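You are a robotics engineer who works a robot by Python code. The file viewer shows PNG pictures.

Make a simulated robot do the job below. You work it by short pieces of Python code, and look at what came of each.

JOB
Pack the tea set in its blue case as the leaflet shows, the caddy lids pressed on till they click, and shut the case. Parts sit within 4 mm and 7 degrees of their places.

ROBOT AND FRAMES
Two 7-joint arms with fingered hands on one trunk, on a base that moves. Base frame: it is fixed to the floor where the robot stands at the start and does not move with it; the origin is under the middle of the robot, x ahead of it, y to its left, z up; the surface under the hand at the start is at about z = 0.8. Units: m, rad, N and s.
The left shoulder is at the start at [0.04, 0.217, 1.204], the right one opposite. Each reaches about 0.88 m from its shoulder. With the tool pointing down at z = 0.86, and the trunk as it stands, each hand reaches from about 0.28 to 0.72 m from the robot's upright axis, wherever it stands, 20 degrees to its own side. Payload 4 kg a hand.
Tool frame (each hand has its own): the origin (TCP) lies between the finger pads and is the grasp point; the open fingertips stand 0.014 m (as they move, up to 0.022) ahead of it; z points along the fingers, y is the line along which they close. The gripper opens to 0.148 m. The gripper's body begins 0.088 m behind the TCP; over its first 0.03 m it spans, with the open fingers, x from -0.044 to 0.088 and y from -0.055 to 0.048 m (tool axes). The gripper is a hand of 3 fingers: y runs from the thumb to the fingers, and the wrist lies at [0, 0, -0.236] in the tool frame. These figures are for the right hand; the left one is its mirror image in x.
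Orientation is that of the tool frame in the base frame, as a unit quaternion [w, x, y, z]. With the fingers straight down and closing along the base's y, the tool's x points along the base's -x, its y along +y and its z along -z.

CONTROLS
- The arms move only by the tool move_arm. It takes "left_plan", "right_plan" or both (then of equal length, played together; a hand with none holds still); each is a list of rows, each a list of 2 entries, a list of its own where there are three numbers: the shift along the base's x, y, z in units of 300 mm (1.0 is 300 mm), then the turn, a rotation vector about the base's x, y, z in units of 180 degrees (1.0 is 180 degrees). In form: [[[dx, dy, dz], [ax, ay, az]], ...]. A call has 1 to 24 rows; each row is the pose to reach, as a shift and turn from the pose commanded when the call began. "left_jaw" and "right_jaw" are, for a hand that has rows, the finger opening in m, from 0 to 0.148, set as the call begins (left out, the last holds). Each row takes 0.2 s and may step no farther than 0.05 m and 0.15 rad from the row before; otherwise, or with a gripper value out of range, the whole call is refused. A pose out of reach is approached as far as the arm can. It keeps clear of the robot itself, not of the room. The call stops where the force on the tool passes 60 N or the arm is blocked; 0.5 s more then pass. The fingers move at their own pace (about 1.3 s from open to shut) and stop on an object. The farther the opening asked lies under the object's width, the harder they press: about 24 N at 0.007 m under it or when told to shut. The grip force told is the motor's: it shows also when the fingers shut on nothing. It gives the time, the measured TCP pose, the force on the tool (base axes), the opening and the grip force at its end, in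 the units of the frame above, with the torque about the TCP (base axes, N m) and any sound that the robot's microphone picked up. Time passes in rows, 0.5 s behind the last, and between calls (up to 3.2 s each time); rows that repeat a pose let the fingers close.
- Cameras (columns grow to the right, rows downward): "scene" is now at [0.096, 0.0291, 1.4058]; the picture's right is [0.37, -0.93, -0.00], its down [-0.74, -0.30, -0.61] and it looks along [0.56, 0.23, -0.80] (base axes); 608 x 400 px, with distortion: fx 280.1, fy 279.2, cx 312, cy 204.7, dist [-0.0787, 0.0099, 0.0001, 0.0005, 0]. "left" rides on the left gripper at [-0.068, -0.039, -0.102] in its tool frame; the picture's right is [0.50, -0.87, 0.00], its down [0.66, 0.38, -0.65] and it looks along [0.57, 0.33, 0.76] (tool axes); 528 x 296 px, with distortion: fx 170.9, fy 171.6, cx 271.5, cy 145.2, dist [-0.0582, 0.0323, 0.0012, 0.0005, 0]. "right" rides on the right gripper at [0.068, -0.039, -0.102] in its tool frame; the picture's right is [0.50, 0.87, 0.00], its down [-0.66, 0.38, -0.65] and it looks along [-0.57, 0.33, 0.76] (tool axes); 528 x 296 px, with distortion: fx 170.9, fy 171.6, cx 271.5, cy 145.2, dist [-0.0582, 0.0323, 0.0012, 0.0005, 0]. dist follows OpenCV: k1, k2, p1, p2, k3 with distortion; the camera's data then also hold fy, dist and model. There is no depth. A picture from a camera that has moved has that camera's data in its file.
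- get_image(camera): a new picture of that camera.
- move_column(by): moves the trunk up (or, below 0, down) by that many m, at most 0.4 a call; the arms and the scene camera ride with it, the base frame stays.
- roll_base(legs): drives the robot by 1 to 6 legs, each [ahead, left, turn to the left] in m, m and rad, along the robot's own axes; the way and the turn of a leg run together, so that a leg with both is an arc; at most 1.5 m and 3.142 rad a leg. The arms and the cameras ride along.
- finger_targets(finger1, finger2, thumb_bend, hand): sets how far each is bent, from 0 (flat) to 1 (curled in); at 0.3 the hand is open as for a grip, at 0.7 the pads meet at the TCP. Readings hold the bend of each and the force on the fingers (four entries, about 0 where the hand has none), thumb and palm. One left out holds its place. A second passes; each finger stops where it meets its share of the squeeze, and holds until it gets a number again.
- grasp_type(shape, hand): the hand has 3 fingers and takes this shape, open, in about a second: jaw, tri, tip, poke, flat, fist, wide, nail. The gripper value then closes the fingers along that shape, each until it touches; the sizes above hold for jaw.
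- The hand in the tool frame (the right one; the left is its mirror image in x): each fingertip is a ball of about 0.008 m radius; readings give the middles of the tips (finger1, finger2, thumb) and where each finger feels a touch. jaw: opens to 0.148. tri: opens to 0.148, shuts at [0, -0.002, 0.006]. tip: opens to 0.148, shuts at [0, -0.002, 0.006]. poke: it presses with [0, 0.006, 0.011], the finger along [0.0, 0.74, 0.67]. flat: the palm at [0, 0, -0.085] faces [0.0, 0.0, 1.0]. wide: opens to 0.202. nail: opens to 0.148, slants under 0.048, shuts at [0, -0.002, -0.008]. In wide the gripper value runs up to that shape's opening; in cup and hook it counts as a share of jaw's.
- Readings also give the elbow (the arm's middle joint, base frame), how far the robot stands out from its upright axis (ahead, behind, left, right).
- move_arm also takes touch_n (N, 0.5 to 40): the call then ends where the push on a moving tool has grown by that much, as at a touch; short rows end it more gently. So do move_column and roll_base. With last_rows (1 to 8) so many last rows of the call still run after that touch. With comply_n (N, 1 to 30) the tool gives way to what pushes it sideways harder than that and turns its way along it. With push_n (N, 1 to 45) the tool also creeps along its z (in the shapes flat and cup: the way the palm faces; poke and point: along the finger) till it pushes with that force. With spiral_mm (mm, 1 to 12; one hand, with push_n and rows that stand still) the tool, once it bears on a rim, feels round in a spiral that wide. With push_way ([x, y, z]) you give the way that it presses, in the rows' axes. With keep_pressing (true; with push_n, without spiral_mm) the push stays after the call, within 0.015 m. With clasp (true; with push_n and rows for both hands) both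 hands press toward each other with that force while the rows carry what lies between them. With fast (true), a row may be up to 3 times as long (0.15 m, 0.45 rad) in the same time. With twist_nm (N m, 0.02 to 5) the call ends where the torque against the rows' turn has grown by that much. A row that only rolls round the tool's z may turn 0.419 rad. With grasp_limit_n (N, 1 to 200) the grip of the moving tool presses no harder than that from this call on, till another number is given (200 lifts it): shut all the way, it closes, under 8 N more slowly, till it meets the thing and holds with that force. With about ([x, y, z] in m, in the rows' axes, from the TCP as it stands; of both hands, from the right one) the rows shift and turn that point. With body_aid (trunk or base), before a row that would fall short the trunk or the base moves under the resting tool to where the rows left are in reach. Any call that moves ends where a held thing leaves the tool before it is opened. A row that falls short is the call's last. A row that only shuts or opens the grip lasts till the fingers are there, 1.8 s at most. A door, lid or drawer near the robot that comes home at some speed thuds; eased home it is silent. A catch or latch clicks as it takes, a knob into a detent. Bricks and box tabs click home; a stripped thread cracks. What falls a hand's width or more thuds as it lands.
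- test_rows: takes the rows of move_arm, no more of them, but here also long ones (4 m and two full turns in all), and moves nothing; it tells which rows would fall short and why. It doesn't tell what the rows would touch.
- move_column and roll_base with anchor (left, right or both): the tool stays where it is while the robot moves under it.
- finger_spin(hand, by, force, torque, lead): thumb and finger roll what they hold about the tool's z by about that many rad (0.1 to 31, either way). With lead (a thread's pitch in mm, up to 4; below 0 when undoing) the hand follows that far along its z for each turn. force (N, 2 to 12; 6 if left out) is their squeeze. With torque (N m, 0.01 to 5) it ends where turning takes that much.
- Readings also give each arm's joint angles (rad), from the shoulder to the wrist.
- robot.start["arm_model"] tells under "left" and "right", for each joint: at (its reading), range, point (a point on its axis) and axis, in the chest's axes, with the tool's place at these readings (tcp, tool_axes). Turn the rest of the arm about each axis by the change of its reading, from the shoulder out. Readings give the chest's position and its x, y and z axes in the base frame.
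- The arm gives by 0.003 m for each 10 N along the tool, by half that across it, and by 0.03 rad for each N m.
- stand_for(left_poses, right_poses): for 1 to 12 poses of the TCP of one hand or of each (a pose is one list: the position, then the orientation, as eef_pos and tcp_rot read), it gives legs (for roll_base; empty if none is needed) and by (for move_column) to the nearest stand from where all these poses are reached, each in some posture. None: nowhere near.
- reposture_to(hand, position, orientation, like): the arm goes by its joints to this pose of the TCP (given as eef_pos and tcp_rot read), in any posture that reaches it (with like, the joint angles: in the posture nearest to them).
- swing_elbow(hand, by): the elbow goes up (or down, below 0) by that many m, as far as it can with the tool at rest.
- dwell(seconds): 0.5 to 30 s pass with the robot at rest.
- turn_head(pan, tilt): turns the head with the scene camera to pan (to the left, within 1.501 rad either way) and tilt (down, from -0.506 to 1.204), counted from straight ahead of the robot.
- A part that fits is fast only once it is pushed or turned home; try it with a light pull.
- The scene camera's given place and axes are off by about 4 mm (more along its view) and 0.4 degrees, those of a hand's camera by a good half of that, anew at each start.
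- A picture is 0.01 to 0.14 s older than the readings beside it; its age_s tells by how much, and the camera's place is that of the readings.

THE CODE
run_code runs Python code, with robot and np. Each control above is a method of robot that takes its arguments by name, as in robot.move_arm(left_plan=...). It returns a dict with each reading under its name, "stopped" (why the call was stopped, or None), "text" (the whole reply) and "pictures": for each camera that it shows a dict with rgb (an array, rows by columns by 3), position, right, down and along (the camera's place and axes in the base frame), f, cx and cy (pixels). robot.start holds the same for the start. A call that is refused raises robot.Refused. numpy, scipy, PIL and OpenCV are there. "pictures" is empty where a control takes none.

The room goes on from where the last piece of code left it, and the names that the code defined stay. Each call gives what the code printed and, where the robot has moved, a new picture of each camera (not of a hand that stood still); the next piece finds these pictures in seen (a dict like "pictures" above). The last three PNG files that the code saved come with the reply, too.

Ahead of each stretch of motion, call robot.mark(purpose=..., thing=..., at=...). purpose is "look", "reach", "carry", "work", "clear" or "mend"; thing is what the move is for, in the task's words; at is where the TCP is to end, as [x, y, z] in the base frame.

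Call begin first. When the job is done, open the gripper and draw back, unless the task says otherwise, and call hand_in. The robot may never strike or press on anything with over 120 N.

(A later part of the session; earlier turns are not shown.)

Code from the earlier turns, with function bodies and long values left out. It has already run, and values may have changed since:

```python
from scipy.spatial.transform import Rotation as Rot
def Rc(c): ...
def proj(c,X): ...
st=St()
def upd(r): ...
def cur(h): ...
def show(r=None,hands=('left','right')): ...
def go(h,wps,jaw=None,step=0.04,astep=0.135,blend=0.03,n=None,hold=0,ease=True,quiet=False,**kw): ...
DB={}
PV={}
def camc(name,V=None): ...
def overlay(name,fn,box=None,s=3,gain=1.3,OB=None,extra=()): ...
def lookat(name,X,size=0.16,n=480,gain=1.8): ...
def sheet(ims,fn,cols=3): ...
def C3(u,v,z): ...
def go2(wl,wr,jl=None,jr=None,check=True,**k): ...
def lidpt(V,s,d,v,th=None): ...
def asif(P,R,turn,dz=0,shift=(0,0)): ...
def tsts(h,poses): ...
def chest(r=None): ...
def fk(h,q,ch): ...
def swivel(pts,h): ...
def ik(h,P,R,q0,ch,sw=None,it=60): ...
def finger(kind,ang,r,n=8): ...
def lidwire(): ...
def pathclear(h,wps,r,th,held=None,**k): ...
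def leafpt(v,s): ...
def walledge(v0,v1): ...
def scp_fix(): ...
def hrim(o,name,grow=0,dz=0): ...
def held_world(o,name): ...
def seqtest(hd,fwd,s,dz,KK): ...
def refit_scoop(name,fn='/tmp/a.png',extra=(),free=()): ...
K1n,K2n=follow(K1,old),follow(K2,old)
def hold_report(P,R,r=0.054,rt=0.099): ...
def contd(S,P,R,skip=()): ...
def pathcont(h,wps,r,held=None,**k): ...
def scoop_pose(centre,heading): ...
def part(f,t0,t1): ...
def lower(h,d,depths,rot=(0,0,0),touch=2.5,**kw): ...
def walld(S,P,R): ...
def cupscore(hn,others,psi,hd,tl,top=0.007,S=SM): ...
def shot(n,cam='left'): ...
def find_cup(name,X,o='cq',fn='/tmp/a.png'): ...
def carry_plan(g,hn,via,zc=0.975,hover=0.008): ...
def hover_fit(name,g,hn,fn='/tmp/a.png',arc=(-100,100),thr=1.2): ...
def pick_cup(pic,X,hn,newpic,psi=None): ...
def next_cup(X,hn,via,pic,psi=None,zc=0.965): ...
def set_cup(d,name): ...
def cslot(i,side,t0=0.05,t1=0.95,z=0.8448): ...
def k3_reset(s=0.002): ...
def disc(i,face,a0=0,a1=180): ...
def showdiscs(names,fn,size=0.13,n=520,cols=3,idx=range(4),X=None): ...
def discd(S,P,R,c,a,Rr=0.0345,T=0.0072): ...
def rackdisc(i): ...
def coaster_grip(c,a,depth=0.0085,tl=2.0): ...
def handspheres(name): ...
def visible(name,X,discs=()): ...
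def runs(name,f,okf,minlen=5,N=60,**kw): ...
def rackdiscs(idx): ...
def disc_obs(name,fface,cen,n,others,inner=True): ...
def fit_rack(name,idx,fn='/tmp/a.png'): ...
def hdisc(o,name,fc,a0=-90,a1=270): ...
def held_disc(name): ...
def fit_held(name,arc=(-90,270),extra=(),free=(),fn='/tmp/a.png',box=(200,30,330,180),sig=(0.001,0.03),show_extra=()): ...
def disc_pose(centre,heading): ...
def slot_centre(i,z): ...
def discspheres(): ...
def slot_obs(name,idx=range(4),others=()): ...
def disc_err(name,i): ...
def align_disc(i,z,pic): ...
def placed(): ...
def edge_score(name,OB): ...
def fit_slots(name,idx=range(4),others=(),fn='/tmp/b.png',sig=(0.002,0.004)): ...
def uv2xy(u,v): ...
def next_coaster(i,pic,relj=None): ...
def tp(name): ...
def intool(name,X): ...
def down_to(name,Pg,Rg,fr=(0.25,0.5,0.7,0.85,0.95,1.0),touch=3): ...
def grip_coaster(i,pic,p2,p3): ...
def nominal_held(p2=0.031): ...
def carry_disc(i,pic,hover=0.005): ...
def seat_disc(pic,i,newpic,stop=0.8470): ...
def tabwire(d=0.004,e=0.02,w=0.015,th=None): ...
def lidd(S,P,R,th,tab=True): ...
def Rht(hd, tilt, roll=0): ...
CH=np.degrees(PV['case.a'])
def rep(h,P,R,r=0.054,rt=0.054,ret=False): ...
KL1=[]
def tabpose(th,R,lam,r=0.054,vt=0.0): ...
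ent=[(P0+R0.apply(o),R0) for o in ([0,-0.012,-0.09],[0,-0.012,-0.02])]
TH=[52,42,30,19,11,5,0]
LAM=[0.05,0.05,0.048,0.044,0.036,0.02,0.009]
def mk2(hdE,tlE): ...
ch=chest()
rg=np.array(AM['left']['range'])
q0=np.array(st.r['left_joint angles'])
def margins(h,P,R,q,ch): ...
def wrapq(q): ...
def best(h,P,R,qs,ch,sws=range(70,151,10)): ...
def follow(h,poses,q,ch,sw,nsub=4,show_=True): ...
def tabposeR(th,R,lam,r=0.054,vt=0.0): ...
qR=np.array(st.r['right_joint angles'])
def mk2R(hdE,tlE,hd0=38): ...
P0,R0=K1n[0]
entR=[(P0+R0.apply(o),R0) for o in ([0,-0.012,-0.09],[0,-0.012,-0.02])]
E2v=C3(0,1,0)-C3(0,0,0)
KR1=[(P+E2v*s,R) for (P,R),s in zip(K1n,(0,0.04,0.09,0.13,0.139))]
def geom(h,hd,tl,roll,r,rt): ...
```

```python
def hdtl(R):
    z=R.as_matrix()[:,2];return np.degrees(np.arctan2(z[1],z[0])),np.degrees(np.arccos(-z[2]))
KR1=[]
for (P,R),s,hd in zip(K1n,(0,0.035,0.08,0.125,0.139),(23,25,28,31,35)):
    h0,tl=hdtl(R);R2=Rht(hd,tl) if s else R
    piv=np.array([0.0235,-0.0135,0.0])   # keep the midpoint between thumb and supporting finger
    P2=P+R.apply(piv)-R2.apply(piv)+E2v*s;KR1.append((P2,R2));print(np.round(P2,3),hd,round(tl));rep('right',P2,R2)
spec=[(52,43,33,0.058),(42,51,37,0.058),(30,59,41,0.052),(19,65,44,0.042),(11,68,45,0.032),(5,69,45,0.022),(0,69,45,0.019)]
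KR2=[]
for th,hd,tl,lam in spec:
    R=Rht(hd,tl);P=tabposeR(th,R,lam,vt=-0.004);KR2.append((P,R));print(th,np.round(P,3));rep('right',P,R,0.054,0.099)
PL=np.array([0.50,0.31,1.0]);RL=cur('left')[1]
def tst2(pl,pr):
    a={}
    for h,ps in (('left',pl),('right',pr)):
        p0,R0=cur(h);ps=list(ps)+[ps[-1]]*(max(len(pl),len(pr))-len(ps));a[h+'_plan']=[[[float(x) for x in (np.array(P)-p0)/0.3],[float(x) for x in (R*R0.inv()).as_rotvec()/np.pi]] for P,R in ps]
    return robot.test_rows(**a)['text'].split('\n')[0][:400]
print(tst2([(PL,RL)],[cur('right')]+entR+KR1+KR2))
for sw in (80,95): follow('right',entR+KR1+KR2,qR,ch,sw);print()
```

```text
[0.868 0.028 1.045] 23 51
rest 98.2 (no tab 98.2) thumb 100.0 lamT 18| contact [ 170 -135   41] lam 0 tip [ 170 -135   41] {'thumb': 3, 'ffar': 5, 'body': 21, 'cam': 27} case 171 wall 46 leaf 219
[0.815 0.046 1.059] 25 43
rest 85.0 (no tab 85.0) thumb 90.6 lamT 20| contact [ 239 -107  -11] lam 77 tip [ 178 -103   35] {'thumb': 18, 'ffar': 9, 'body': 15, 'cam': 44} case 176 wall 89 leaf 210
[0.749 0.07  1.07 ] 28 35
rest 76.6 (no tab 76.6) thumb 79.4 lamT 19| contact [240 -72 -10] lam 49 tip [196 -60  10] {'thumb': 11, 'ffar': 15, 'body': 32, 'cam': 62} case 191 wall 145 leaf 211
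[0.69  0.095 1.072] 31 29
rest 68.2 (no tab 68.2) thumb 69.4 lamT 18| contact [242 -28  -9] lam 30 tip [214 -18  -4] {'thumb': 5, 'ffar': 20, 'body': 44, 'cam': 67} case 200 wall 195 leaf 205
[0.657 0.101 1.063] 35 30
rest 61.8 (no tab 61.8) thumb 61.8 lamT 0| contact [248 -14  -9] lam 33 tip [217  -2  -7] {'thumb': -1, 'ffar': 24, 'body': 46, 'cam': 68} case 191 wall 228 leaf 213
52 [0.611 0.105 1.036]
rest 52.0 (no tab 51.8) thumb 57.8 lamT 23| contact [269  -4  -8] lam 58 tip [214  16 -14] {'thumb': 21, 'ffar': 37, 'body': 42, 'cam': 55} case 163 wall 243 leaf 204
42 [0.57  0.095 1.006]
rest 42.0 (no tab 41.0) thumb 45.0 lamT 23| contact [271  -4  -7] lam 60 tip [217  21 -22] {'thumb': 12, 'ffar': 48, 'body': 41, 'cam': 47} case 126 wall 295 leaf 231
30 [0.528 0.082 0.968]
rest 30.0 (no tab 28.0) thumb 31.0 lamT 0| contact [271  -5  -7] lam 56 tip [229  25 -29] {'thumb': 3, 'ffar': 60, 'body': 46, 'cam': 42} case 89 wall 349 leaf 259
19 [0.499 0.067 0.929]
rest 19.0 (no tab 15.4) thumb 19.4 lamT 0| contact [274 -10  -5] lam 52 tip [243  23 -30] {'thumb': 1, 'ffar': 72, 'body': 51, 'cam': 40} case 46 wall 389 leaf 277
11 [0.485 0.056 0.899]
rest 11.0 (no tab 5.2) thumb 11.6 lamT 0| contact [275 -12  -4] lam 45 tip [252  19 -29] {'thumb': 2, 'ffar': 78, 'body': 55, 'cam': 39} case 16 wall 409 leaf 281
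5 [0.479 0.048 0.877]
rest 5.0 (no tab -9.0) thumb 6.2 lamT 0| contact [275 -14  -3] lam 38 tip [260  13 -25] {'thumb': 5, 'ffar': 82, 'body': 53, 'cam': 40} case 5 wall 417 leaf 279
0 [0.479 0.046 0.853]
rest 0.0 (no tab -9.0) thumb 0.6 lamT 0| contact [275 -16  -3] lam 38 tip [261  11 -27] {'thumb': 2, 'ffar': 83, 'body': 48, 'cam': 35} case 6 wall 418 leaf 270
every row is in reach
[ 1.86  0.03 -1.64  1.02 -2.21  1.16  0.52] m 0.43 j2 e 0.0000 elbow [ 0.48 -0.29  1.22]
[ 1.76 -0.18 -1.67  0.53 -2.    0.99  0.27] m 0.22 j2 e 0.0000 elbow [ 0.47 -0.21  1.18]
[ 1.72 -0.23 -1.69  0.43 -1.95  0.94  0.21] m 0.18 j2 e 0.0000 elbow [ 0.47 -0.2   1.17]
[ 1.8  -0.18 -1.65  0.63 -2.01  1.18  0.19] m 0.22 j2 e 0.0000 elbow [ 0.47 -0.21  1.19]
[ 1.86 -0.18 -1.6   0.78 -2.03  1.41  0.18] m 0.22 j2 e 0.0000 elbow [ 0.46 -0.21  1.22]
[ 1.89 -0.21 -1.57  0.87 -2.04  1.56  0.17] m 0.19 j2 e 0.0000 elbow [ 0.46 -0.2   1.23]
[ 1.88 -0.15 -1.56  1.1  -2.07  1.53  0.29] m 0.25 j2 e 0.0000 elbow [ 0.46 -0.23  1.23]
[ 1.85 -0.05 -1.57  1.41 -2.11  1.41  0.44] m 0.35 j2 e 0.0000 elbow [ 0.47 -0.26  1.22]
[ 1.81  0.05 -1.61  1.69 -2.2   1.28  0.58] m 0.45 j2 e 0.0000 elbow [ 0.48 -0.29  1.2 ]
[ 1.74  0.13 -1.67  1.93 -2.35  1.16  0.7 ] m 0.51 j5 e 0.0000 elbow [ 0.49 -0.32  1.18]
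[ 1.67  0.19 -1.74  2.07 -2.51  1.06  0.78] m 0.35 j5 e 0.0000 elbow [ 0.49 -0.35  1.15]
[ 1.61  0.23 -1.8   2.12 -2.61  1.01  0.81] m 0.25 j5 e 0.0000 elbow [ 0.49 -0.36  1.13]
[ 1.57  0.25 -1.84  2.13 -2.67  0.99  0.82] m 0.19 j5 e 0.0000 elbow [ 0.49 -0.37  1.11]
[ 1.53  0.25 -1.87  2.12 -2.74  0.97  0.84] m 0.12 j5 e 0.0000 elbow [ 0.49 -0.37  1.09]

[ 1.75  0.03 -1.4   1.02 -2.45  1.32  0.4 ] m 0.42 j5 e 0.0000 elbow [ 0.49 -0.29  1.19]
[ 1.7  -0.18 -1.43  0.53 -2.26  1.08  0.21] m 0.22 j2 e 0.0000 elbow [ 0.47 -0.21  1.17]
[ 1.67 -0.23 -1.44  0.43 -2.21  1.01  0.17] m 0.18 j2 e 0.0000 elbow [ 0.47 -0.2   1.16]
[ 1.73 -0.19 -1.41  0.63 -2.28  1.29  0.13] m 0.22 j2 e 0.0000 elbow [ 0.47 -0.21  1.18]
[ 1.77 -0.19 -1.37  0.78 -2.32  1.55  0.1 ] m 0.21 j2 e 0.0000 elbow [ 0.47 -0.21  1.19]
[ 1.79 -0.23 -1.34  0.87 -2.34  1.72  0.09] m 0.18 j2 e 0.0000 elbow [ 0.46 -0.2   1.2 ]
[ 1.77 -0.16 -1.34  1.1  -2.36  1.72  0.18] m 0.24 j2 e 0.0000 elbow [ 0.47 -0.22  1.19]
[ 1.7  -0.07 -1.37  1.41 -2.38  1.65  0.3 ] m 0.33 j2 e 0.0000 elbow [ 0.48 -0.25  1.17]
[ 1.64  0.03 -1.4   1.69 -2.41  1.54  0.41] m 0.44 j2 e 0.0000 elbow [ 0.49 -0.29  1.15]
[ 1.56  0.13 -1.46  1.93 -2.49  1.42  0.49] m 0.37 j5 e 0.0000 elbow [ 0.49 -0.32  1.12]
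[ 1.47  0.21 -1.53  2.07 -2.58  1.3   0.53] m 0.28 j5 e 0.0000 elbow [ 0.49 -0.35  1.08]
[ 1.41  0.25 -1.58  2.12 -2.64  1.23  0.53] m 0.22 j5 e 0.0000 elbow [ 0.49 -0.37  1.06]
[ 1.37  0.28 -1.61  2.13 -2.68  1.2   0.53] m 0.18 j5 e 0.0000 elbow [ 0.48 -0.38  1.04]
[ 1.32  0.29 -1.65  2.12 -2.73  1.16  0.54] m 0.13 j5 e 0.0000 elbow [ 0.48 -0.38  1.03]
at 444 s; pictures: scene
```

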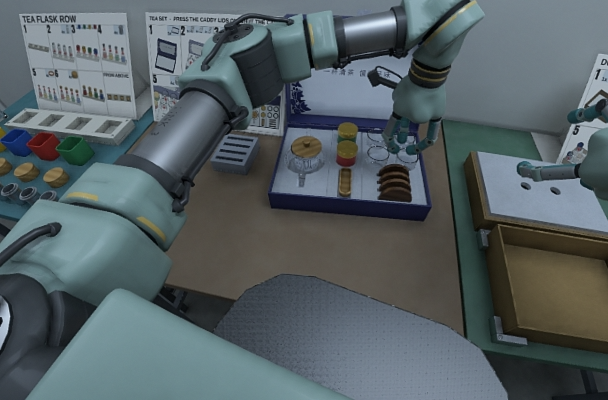

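```python
KR1=[]
for (P,R),s,hd,dt in zip(K1n,(0,0.04,0.088,0.128,0.139),(23,24,26,28,32),(0,0,0,2,2)):
    h0,tl=hdtl(R);R2=Rht(hd,tl+dt) if s else R
    P2=P+R.apply(piv)-R2.apply(piv)+E2v*s;KR1.append((P2,R2));print(np.round(P2,3),hd,round(tl+dt));rep('right',P2,R2)
spec=[(52,41,34,5,0.052,-0.004),(42,50,38,11,0.054,-0.004),(30,59,42,17,0.046,-0.006),(19,65,44,22,0.036,-0.008),(11,68,45,25,0.027,-0.008),(5,69,45,25,0.018,-0.010),(0,69,45,25,0.018,-0.010)]
KR2=[]
for th,hd,tl,ro,lam,vt in spec:
    R=Rht(hd,tl,ro);P=tabposeR(th,R,lam,vt=vt);KR2.append((P,R));print(th,np.round(P,3));rep('right',P,R,0.054,0.099)
print(tst2([(PL,RL)],[cur('right')]+entR+KR1+KR2))
print('between:')
for K,rt in ((KR1,0.054),([KR1[-1]]+KR2,0.099)):
    for (Pa,Ra),(Pb,Rb) in zip(K[:-1],K[1:]): rep('right',(Pa+Pb)/2,Rot.from_rotvec((Rb*Ra.inv()).as_rotvec()/2)*Ra,0.054,rt)
print(pathclear('right',entR[:1],0.056,100.3),pathclear('left',[(cur('left')[0]+[-0.02,0.03,0.04],RL),(PL,RL)],0.017,100.3))
```

```text
[0.868 0.028 1.045] 23 51
rest 98.2 (no tab 98.2) thumb 100.0 lamT 18| contact [ 170 -135   41] lam 0 tip [ 170 -135   41] {'thumb': 3, 'ffar': 5, 'body': 21, 'cam': 27} case 171 wall 46 leaf 219
[0.814 0.051 1.059] 24 43
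rest 84.8 (no tab 84.8) thumb 90.8 lamT 19| contact [ 239 -101  -11] lam 77 tip [178 -97  36] {'thumb': 19, 'ffar': 7, 'body': 11, 'cam': 44} case 176 wall 89 leaf 204
[0.747 0.078 1.07 ] 26 35
rest 76.4 (no tab 76.4) thumb 79.6 lamT 19| contact [240 -62 -10] lam 49 tip [196 -51  10] {'thumb': 12, 'ffar': 12, 'body': 31, 'cam': 63} case 191 wall 144 leaf 205
[0.69  0.099 1.071] 28 31
rest 67.6 (no tab 67.6) thumb 69.6 lamT 17| contact [242 -23 -10] lam 32 tip [213 -14  -2] {'thumb': 8, 'ffar': 15, 'body': 43, 'cam': 66} case 199 wall 194 leaf 204
[0.658 0.103 1.062] 32 32
rest 61.2 (no tab 61.2) thumb 62.2 lamT 0| contact [246 -12  -9] lam 32 tip [216  -1  -6] {'thumb': 3, 'ffar': 20, 'body': 46, 'cam': 67} case 190 wall 227 leaf 213
52 [0.616 0.104 1.045]
rest 52.0 (no tab 51.8) thumb 61.0 lamT 16| contact [269  -4  -8] lam 53 tip [219  15 -11] {'thumb': 33, 'ffar': 23, 'body': 47, 'cam': 60} case 169 wall 233 leaf 207
42 [0.58  0.096 1.017]
rest 42.0 (no tab 41.2) thumb 49.6 lamT 23| contact [272  -4  -7] lam 58 tip [220  21 -18] {'thumb': 29, 'ffar': 27, 'body': 44, 'cam': 48} case 137 wall 275 leaf 228
30 [0.542 0.08  0.984]
rest 30.0 (no tab 28.0) thumb 37.4 lamT 25| contact [272  -9  -6] lam 52 tip [233  20 -23] {'thumb': 30, 'ffar': 35, 'body': 49, 'cam': 40} case 96 wall 318 leaf 251
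19 [0.518 0.065 0.947]
rest 19.0 (no tab 15.8) thumb 26.0 lamT 0| contact [273 -13  -5] lam 45 tip [245  16 -24] {'thumb': 26, 'ffar': 43, 'body': 50, 'cam': 33} case 52 wall 345 leaf 260
11 [0.507 0.055 0.918]
rest 11.0 (no tab 6.6) thumb 17.4 lamT 0| contact [275 -15  -4] lam 40 tip [253  12 -23] {'thumb': 23, 'ffar': 49, 'body': 46, 'cam': 29} case 21 wall 357 leaf 260
5 [0.502 0.045 0.896]
rest 5.0 (no tab -9.0) thumb 11.0 lamT 0| contact [273 -18  -3] lam 30 tip [259   4 -19] {'thumb': 21, 'ffar': 54, 'body': 45, 'cam': 31} case 6 wall 364 leaf 260
0 [0.502 0.045 0.871]
rest 0.0 (no tab -9.0) thumb 4.0 lamT 0| contact [273 -19  -3] lam 32 tip [260   4 -21] {'thumb': 13, 'ffar': 52, 'body': 39, 'cam': 27} case 4 wall 364 leaf 249
every row is in reach
between:
rest 90.4 (no tab 90.4) thumb 95.2 lamT 20| contact [ 172 -116   41] lam 0 tip [ 172 -116   41] {'thumb': 13, 'ffar': 7, 'body': 14, 'cam': 33} case 172 wall 67 leaf 209
rest 80.6 (no tab 80.6) thumb 85.0 lamT 20| contact [241 -82 -11] lam 64 tip [186 -74  22] {'thumb': 16, 'ffar': 10, 'body': 19, 'cam': 53} case 182 wall 117 leaf 203
rest 72.0 (no tab 72.0) thumb 74.6 lamT 19| contact [241 -43 -10] lam 41 tip [204 -32   3] {'thumb': 10, 'ffar': 13, 'body': 35, 'cam': 65} case 197 wall 169 leaf 203
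rest 64.4 (no tab 64.4) thumb 66.0 lamT 18| contact [243 -17  -9] lam 30 tip [214  -7  -4] {'thumb': 6, 'ffar': 17, 'body': 44, 'cam': 66} case 195 wall 210 leaf 208
rest 56.6 (no tab 56.6) thumb 66.4 lamT 12| contact [247  -6 -10] lam 33 tip [217   7  -8] {'thumb': 34, 'ffar': 21, 'body': 46, 'cam': 64} case 180 wall 212 leaf 198
rest 47.0 (no tab 46.6) thumb 55.2 lamT 21| contact [270  -4  -7] lam 56 tip [218  17 -14] {'thumb': 31, 'ffar': 25, 'body': 45, 'cam': 53} case 153 wall 254 leaf 217
rest 36.0 (no tab 34.8) thumb 43.4 lamT 25| contact [272  -7  -6] lam 56 tip [225  20 -21] {'thumb': 30, 'ffar': 29, 'body': 46, 'cam': 43} case 118 wall 296 leaf 239
rest 24.6 (no tab 22.0) thumb 32.0 lamT 0| contact [273 -12  -5] lam 51 tip [237  18 -25] {'thumb': 27, 'ffar': 38, 'body': 51, 'cam': 35} case 74 wall 331 leaf 256
rest 15.0 (no tab 11.4) thumb 21.8 lamT 0| contact [274 -15  -4] lam 44 tip [248  14 -24] {'thumb': 24, 'ffar': 45, 'body': 47, 'cam': 30} case 36 wall 351 leaf 260
rest 8.0 (no tab -3.2) thumb 14.2 lamT 0| contact [273 -16  -4] lam 34 tip [256   8 -21] {'thumb': 22, 'ffar': 51, 'body': 45, 'cam': 30} case 12 wall 361 leaf 260
rest 2.4 (no tab -9.0) thumb 7.6 lamT 0| contact [273 -18  -3] lam 30 tip [259   4 -19] {'thumb': 18, 'ffar': 53, 'body': 42, 'cam': 29} case 4 wall 364 leaf 254
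{'lid': 35, 'case': 179, 'wall': 106, 'leaf': 256, 'tab': 215} {'lid': 149, 'case': 92, 'wall': 271, 'leaf': 225, 'tab': 138}
at 444 s; pictures: scene
```

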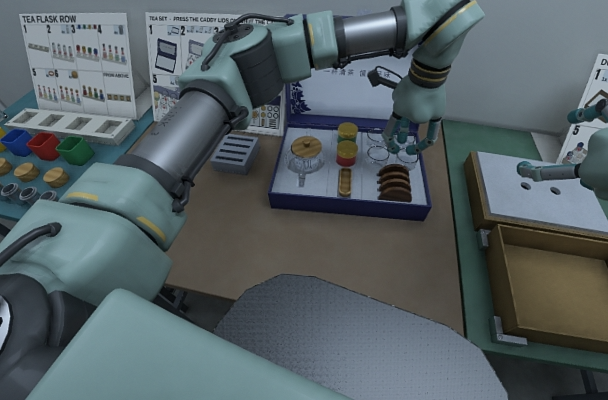

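```python
KR1=[]
for (P,R),s,hd,dt in zip(K1n,(0,0.045,0.098,0.138,0.142),(23,24,26,28,32),(0,0,0,2,2)):
    h0,tl=hdtl(R);R2=Rht(hd,tl+dt) if s else R
    P2=P+R.apply(piv)-R2.apply(piv)+E2v*s;KR1.append((P2,R2));rep('right',P2,R2)
print(tst2([(PL,RL)],[cur('right')]+entR+KR1+KR2))
robot.mark(purpose='reach',thing='lid of the blue case',at=[float(x) for x in entR[0][0]])
r=go2([(cur('left')[0]+[-0.02,0.03,0.04],RL),(PL,RL)],entR[:1],step=0.04)
shot('S49','scene');shot('R39','right')
overlay('S49','/tmp/a.png',(230,0,560,240),s=4,gain=1.2,OB=[],extra=lidwire()+tabwire())
overlay('R39','/tmp/b.png',None,s=2.5,gain=1.2,OB=[],extra=lidwire()+tabwire())
```

```text
rest 98.2 (no tab 98.2) thumb 100.0 lamT 18| contact [ 170 -135   41] lam 0 tip [ 170 -135   41] {'thumb': 3, 'ffar': 5, 'body': 21, 'cam': 27} case 171 wall 46 leaf 219
rest 84.8 (no tab 84.8) thumb 90.8 lamT 19| contact [239 -96 -11] lam 77 tip [178 -92  36] {'thumb': 19, 'ffar': 7, 'body': 10, 'cam': 44} case 176 wall 90 leaf 200
rest 76.4 (no tab 76.4) thumb 79.6 lamT 19| contact [240 -52 -10] lam 49 tip [196 -41  10] {'thumb': 12, 'ffar': 12, 'body': 29, 'cam': 63} case 191 wall 145 leaf 197
rest 67.6 (no tab 67.6) thumb 69.6 lamT 17| contact [242 -13 -10] lam 32 tip [213  -4  -2] {'thumb': 8, 'ffar': 15, 'body': 43, 'cam': 64} case 199 wall 195 leaf 198
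rest 61.2 (no tab 61.2) thumb 62.2 lamT 0| contact [246  -9  -9] lam 32 tip [216   2  -6] {'thumb': 3, 'ffar': 20, 'body': 46, 'cam': 67} case 190 wall 227 leaf 212
every row is in reach
12 every row is in reach
left fingertips at the last pose, as now bent (base frame): [[0.487, 0.32, 0.994], [0.497, 0.294, 0.994], [0.516, 0.315, 0.996]]
right fingertips at the last pose, as now bent (base frame): [[0.815, -0.045, 1.085], [0.78, 0.045, 1.087], [0.847, 0.018, 1.151]]
t 447.9 stopped: None base [0.0777, -0.1099, 0.045] chest [0.0828, -0.1055, 1.1171]
  left [0.4993, 0.3097, 1.0007] yaw -161.7 z [ 0.079  0.024 -0.997] F [-0.5, 0.0, 0.6] M [-0.04, -0.02, -0.01] gap 0.015 gf 0.1 bend [0.65, 0.66, 0.66] ff [0.0, 0.0, 0.1, 0.0, 0.0, 0.0]
    tips [[-0.0141, 0.0087, 0.0062], [0.0138, 0.0071, 0.0055], [-0.0007, -0.0172, 0.0062]] q [1.805, 1.189, -1.471, 1.881, -2.269, 2.251, 0.169]
  right [0.8108, 0.0044, 1.111] yaw -160.4 z [ 0.721  0.297 -0.626] F [0.4, 0.3, 0.8] M [0.03, 0.0, -0.03] gap 0.0963 gf 0.1 bend [0.44, 0.44, 0.44] ff [0.0, 0.0, 0.1, 0.0, 0.1, 0.0]
    tips [[0.0484, 0.0282, 0.0052], [-0.0482, 0.0277, 0.0063], [-0.0004, -0.056, 0.0057]] q [1.916, 0.047, -1.726, 1.063, -2.131, 1.103, 0.581]
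   ["left joints allow a turn about the tool's z of: [3.316, -3.142]", "right joints allow a turn about the tool's z of: [2.793, -3.665]", 'stops so far: 1']
at 448 s; pictures: scene, right, left, a.png, b.png
```

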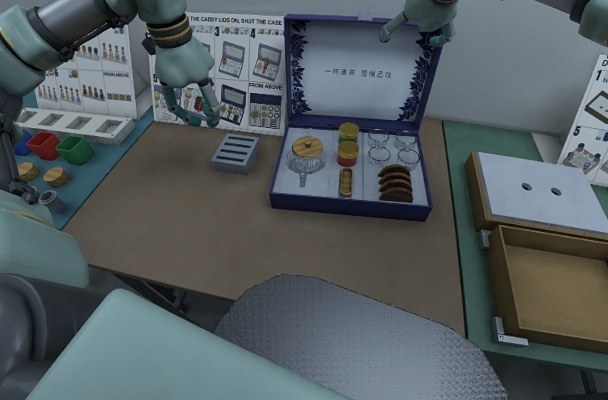

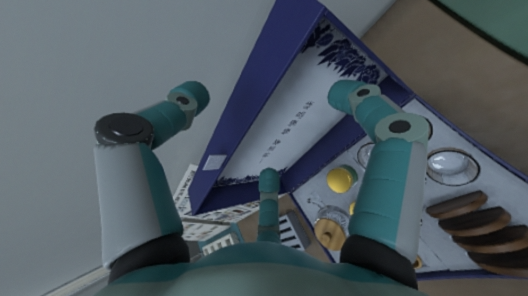

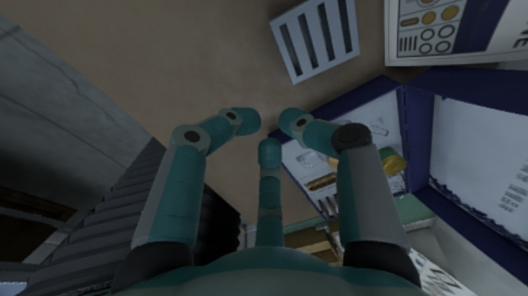

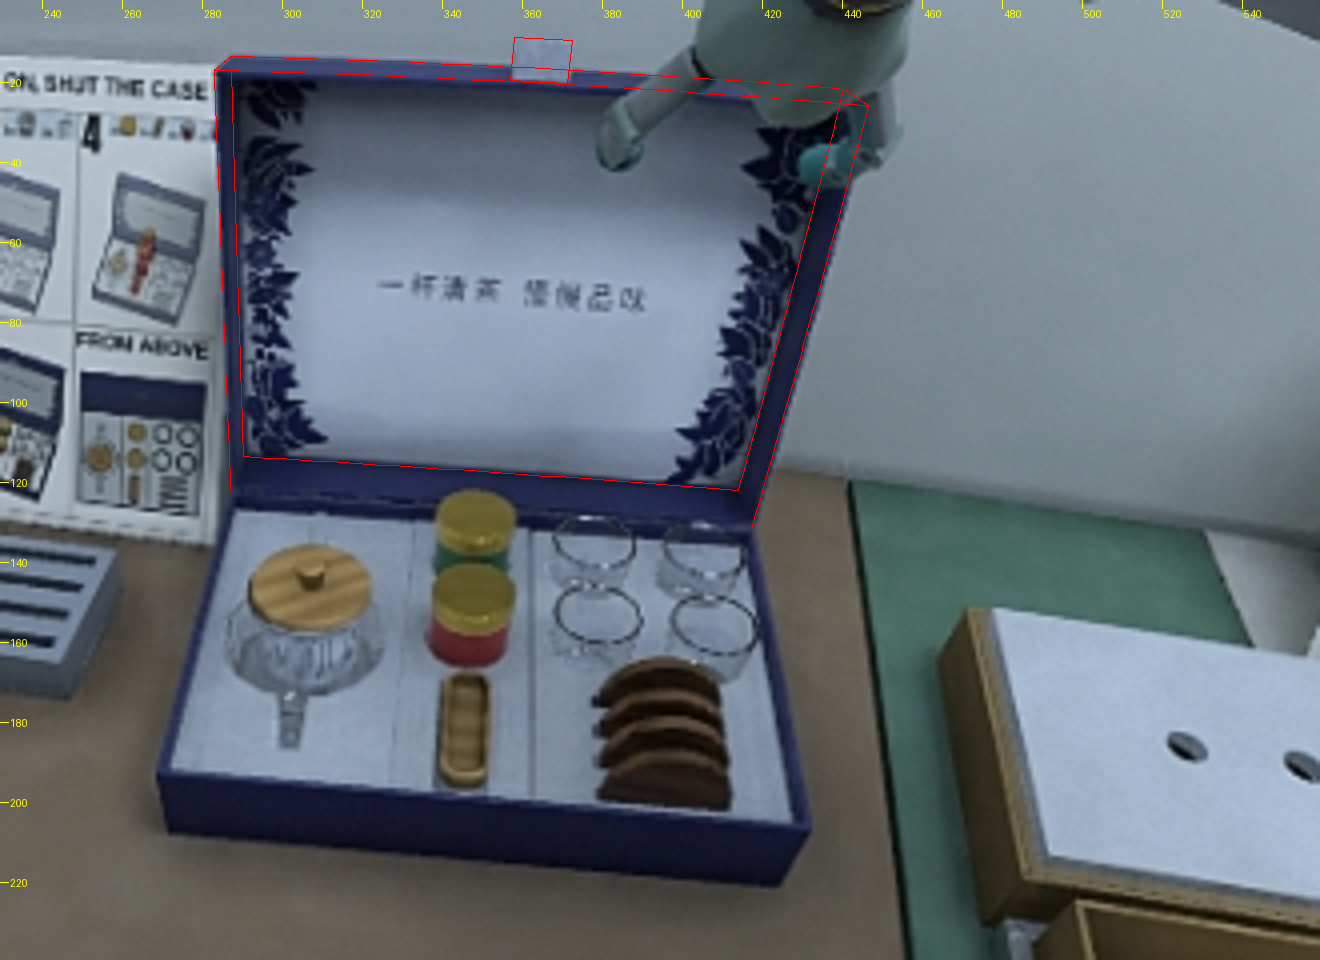

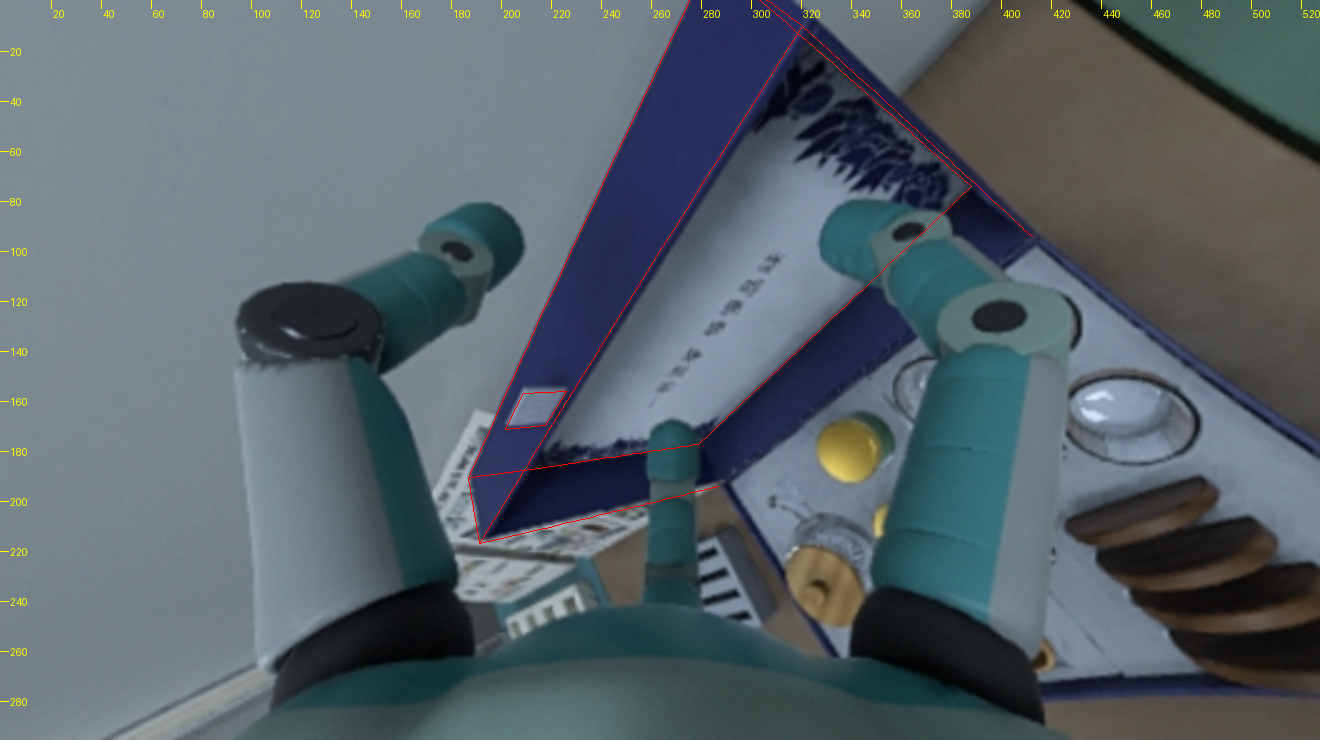

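```python
shot('L113','left')
Xl=np.array([0.74,0.36,0.89]);c_=[]
for n in DB:
    try:
        c=camc(n);q=(Xl-c['position'])@Rc(c);uv=proj(c,Xl)[0];H,W=np.asarray(c['rgb']).shape[:2]
        if q[2]>0.02 and np.hypot(q[0],q[1])<1.5*q[2] and 40<uv[0]<W-40 and 30<uv[1]<H-30: c_.append((round(float(np.linalg.norm(q)/c['f']*1e3),2),n))
    except Exception: pass
c_.sort();print(c_[:16])
sheet([lookat(n,Xl+[0.02,0,0.03],0.34,520,1.5) for _,n in c_[:6]],'/tmp/a.png',3)
lookat('S49',C3(0,0,0.86),0.42,1100,1.6).save('/tmp/b.png')
```

```text
[(0.9, 'L91'), (1.29, 'L66'), (1.92, 'L52'), (2.35, 'L41'), (2.38, 'R27'), (2.38, 'R28'), (2.43, 'R26'), (2.48, 'L56'), (2.49, 'L57'), (2.51, 'L58'), (2.52, 'L59'), (2.58, 'L5'), (2.77, 'L2'), (2.78, 'L4'), (2.9, 'R37'), (2.93, 'R31')]
at 448 s; pictures: a.png, b.png
```

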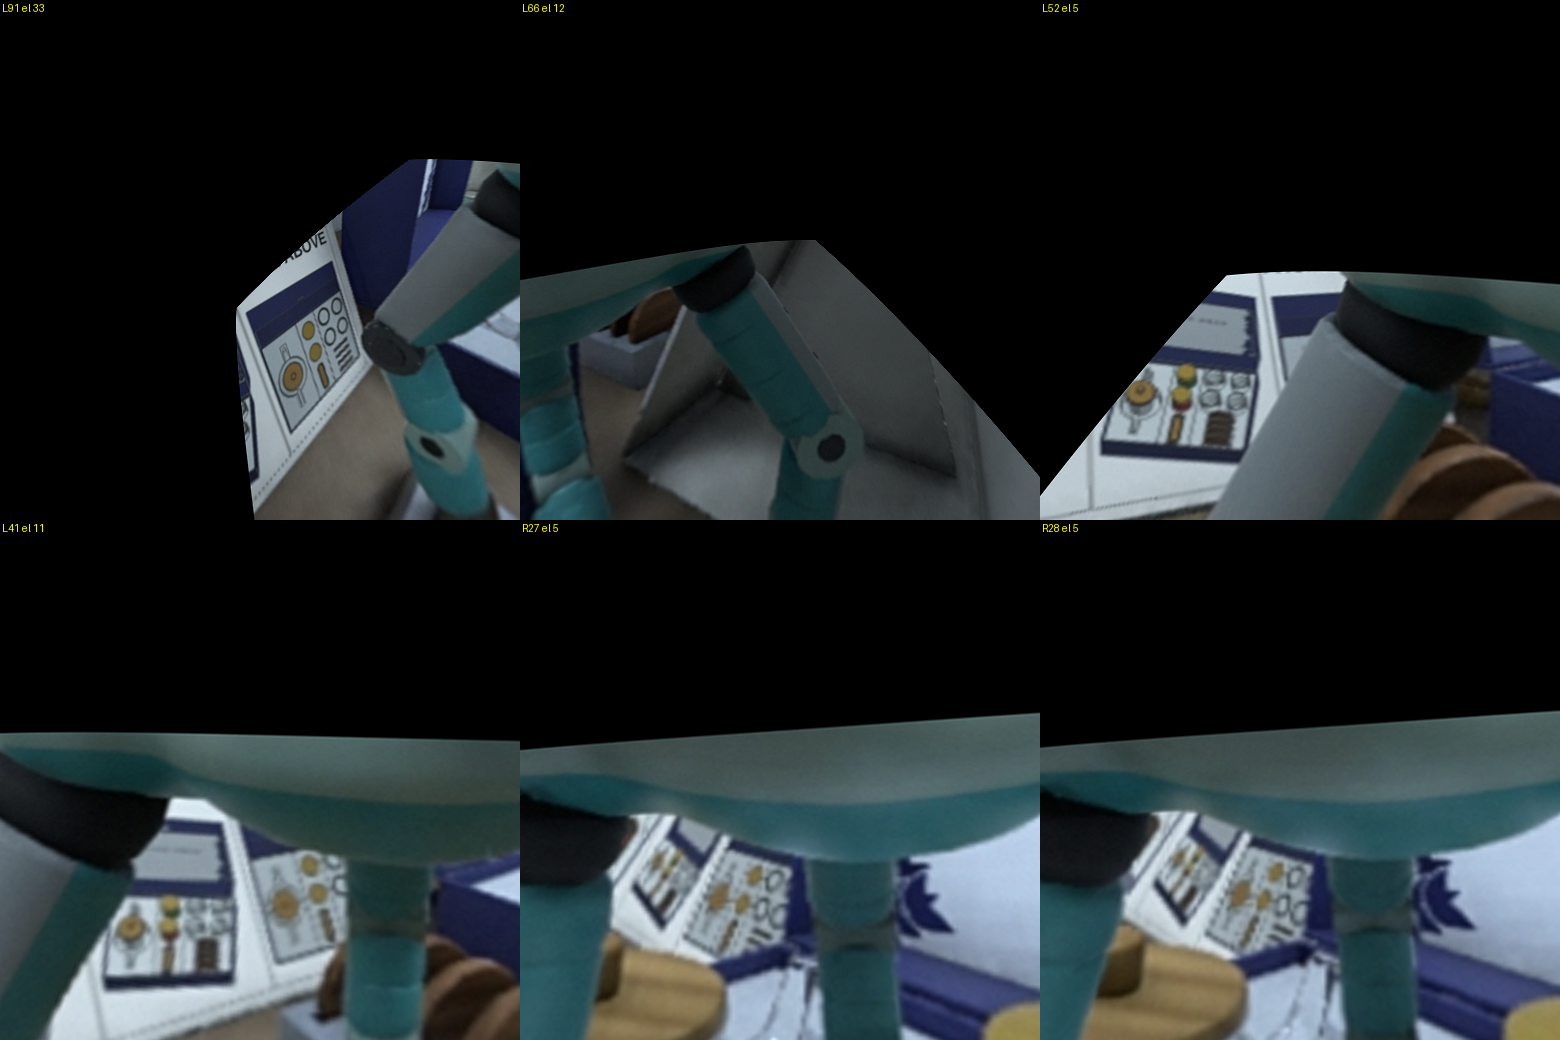

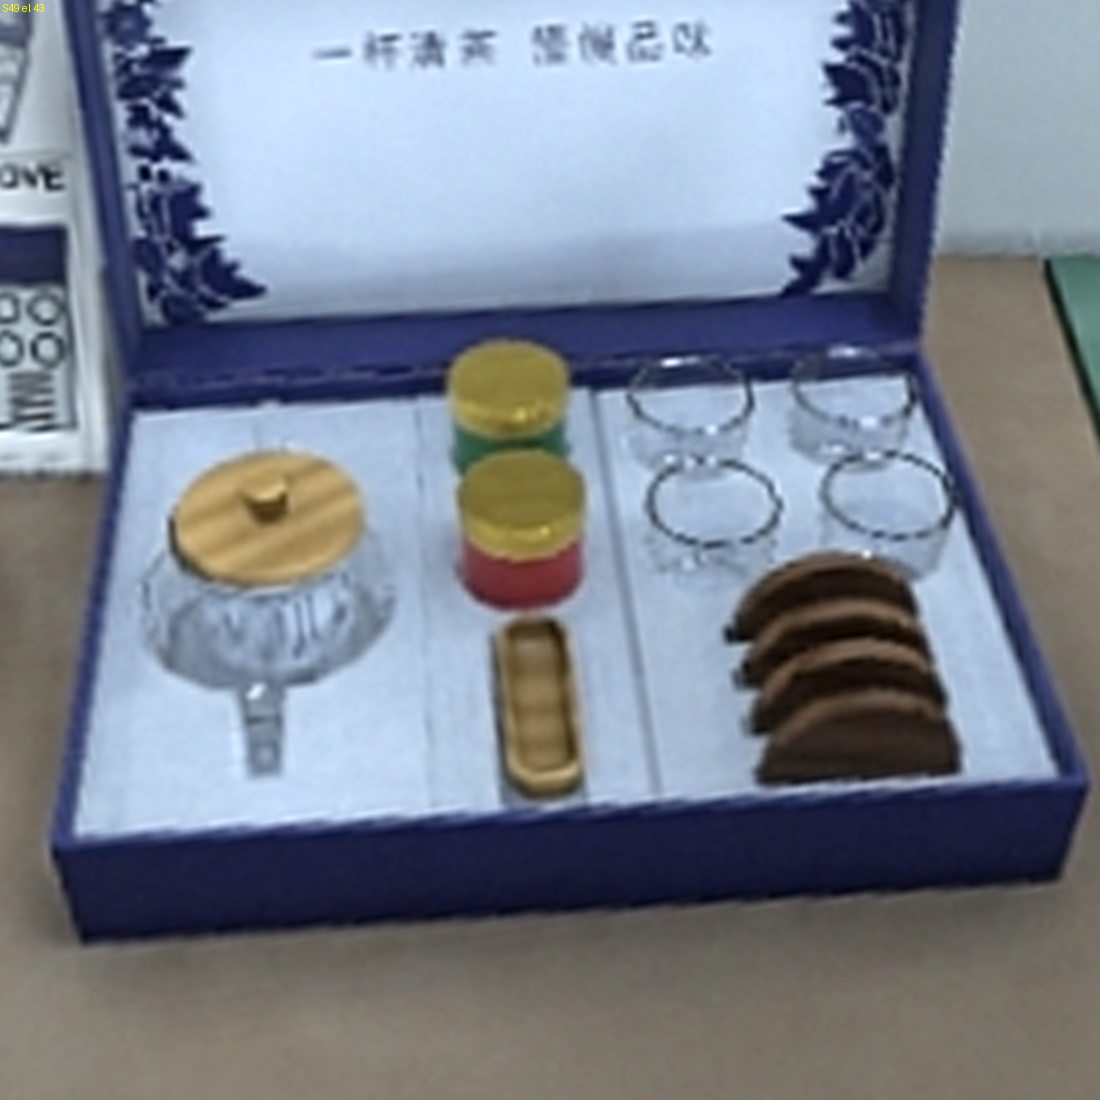

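```python
robot.mark(purpose='reach',thing='lid of the blue case',at=[float(x) for x in KR1[0][0]])
r=go('right',[entR[1],KR1[0]],step=0.024,blend=0.01)
F=np.array(r['right_wrist_force']);ok=r['stopped'] is None and np.linalg.norm(F)<4 and np.linalg.norm(cur('right')[0]-KR1[0][0])<0.005
print('ok',ok,F)
if ok:
    robot.mark(purpose='work',thing='shut the lid of the blue case',at=[float(x) for x in KR1[-1][0]])
    r=go('right',KR1[1:],step=0.022,blend=0.02)
shot('S50','scene');shot('R40','right')
P,R=cur('right');th,_=rep('right',P,R,0.054,0.054,True)
def lidw(th):
    a=PV['lid.a'];PV['lid.a']=np.radians(th);t=np.linspace(0,1,40);W=[f(PV,t) for f in lidwire()]+tabwire();PV['lid.a']=a;return W
overlay('S50','/tmp/a.png',(230,0,560,240),s=4,gain=1.2,OB=[],extra=lidw(th))
overlay('R40','/tmp/b.png',None,s=2.5,gain=1.2,OB=[],extra=lidw(th))
```

```text
t 450.5 stopped: None base [0.0777, -0.1099, 0.045] chest [0.083, -0.1053, 1.1171]
  right [0.868, 0.0281, 1.0461] yaw -160.8 z [ 0.711  0.304 -0.634] F [0.1, -0.3, -0.3] M [-0.01, 0.04, -0.02] gap 0.0963 gf 0.1 bend [0.44, 0.44, 0.44] ff [0.1, 0.0, 0.0, 0.0, 0.0, 0.1]
    tips [[0.0484, 0.0282, 0.0052], [-0.0482, 0.0277, 0.0063], [-0.0004, -0.056, 0.0057]] q [1.735, -0.161, -1.677, 0.562, -2.019, 0.958, 0.298]
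   ["right joints allow a turn about the tool's z of: [2.793, -3.316]", 'stops so far: 1']
ok True [ 0.1 -0.3 -0.3]
t 454.3 stopped: None base [0.0777, -0.1099, 0.045] chest [0.0821, -0.1054, 1.1186]
  right [0.6561, 0.106, 1.0617] yaw -147.8 z [ 0.455  0.278 -0.846] F [-0.6, 0.6, 0.1] M [0.02, 0.02, -0.06] gap 0.0956 gf 0.1 bend [0.44, 0.44, 0.44] ff [0.3, 0.1, 0.0, 0.1, 0.0, 0.0]
    tips [[0.0477, 0.028, 0.0062], [-0.0482, 0.0277, 0.0063], [-0.0004, -0.056, 0.0057]] q [1.976, -0.138, -1.702, 1.187, -1.951, 1.384, 0.48]
   ['right_touch: [[0.0596, 0.025, -0.0233], -, -]', "right joints allow a turn about the tool's z of: [2.967, -3.491]", 'stops so far: 1']
rest 61.0 (no tab 61.0) thumb 62.0 lamT 0| contact [247  -8  -9] lam 33 tip [216   3  -5] {'thumb': 3, 'ffar': 20, 'body': 45, 'cam': 67} case 189 wall 227 leaf 211
at 454 s; pictures: scene, right, a.png, b.png
```

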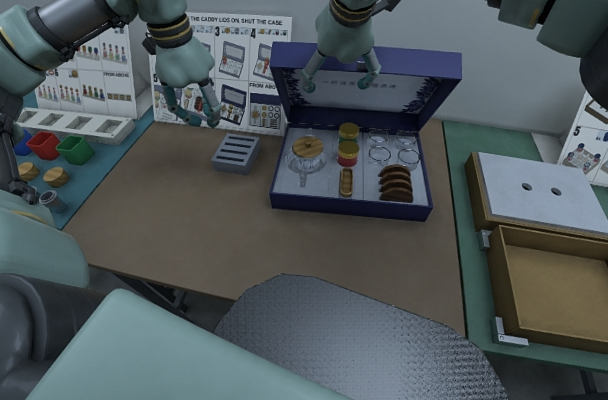

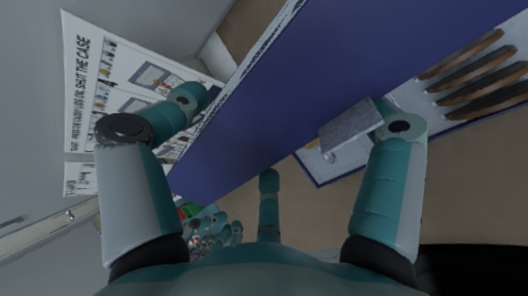

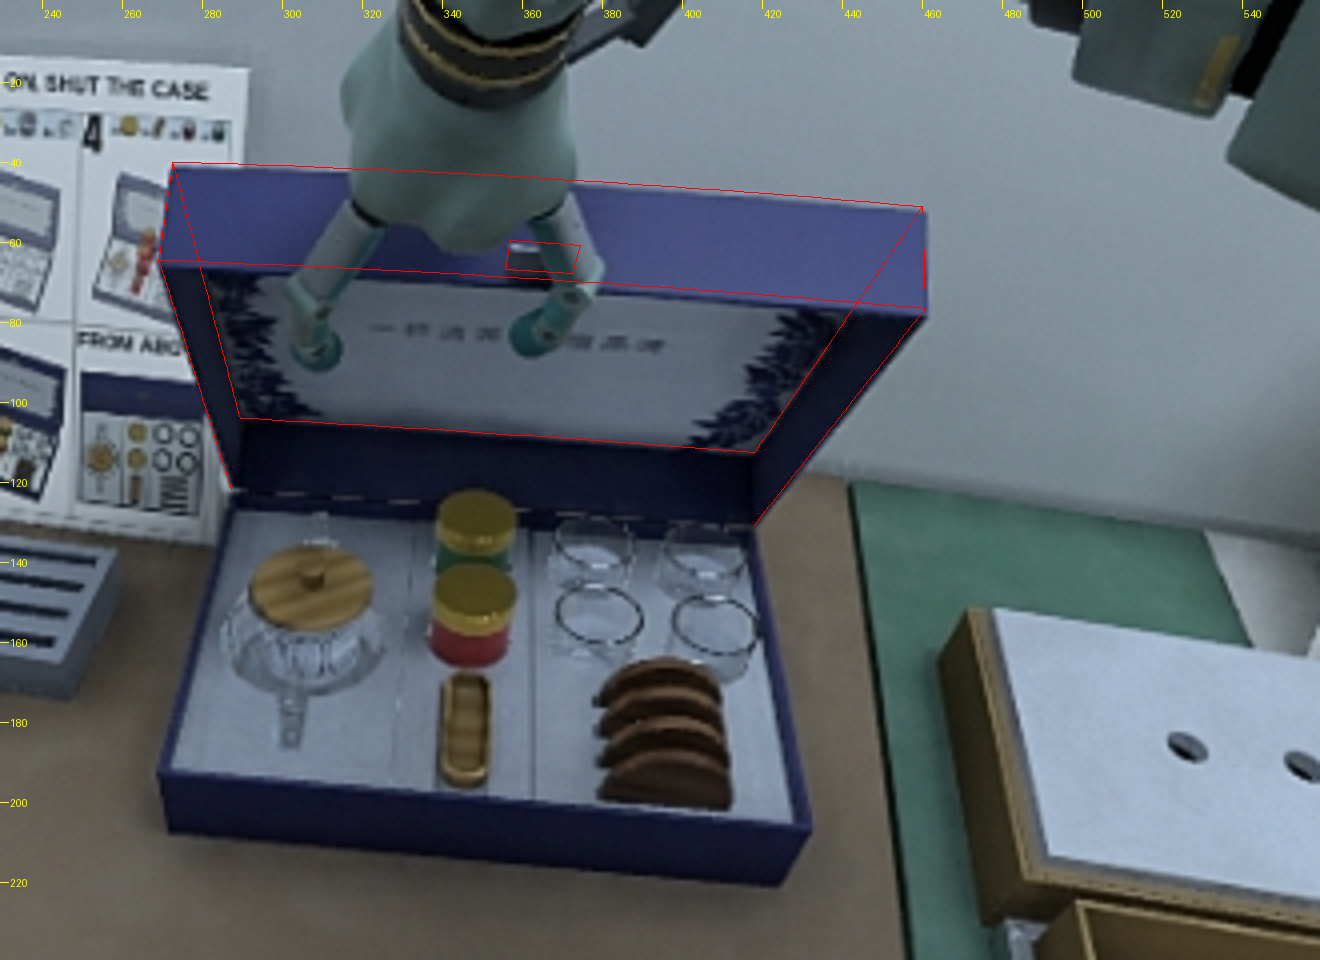

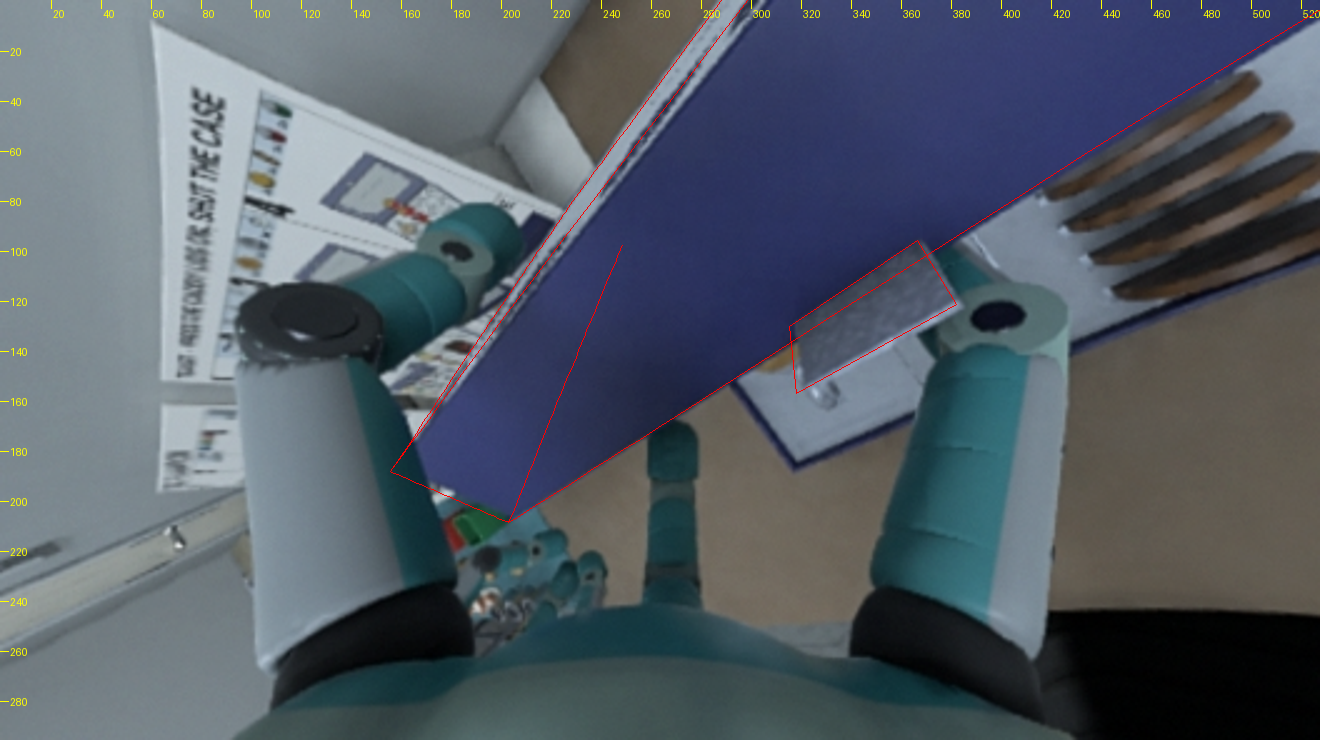

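```python
robot.mark(purpose='work',thing='shut the lid of the blue case',at=[float(x) for x in KR2[2][0]])
r=upd(robot.finger_targets(finger1=0.473,finger2=0.473,thumb_bend=0.19,hand='right'));show(r,('right',))
if abs(r['right_fingertips'][2][1])>0.064:
    r=go('right',KR2[:3],step=0.022,blend=0.02)
shot('S51','scene');shot('R41','right')
P,R=cur('right');th,_=rep('right',P,R,0.054,0.099,True)
overlay('S51','/tmp/a.png',(230,0,560,240),s=4,gain=1.2,OB=[],extra=lidw(th))
overlay('R41','/tmp/b.png',None,s=2.5,gain=1.2,OB=[],extra=lidw(th))
```

```text
t 455.6 stopped: None base [0.0777, -0.1099, 0.045] chest [0.082, -0.1054, 1.1186]
  right [0.6563, 0.106, 1.0618] yaw -147.8 z [ 0.455  0.278 -0.846] F [-0.5, -0.8, -0.6] M [0.04, 0.04, -0.03] gap 0.0976 gf 0.0 bend [0.47, 0.47, 0.37] ff [0.2, 0.0, 0.1, 0.0, 0.1, 0.0]
    tips [[0.0439, 0.0267, 0.0059], [-0.044, 0.0259, 0.0055], [0.0001, -0.0787, 0.0049]] q [1.976, -0.138, -1.702, 1.187, -1.951, 1.384, 0.48]
   ['left_mean force: [-0.16, -0.1, 0.13]', 'right_mean force: [-0.39, -0.12, 0.12]', 'stops so far: 1']
t 457.9 stopped: None base [0.0777, -0.1099, 0.045] chest [0.0818, -0.1058, 1.1186]
  right [0.5405, 0.0792, 0.9836] yaw -143.4 z [ 0.343  0.573 -0.744] F [-1.2, 0.5, -0.3] M [0.02, 0.01, -0.06] gap 0.1203 gf 0.6 bend [0.45, 0.47, 0.25] ff [0.7, 0.0, 0.0, 0.1, 0.0, 0.0]
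    tips [[0.0456, 0.0287, 0.0051], [-0.044, 0.0259, 0.0055], [0.0006, -0.0992, -0.0022]] q [1.768, 0.161, -1.651, 1.922, -2.309, 1.138, 0.967]
   ['right_touch: [[0.0615, 0.0263, -0.0437], -, -]', "right joints allow a turn about the tool's z of: [2.618, -5.585]", 'stops so far: 1']
rest 29.6 (no tab 27.6) thumb 37.2 lamT 23| contact [272  -8  -6] lam 49 tip [234  20 -22] {'thumb': 30, 'ffar': 35, 'body': 51, 'cam': 41} case 96 wall 320 leaf 253
at 458 s; pictures: scene, right, a.png, b.png
```

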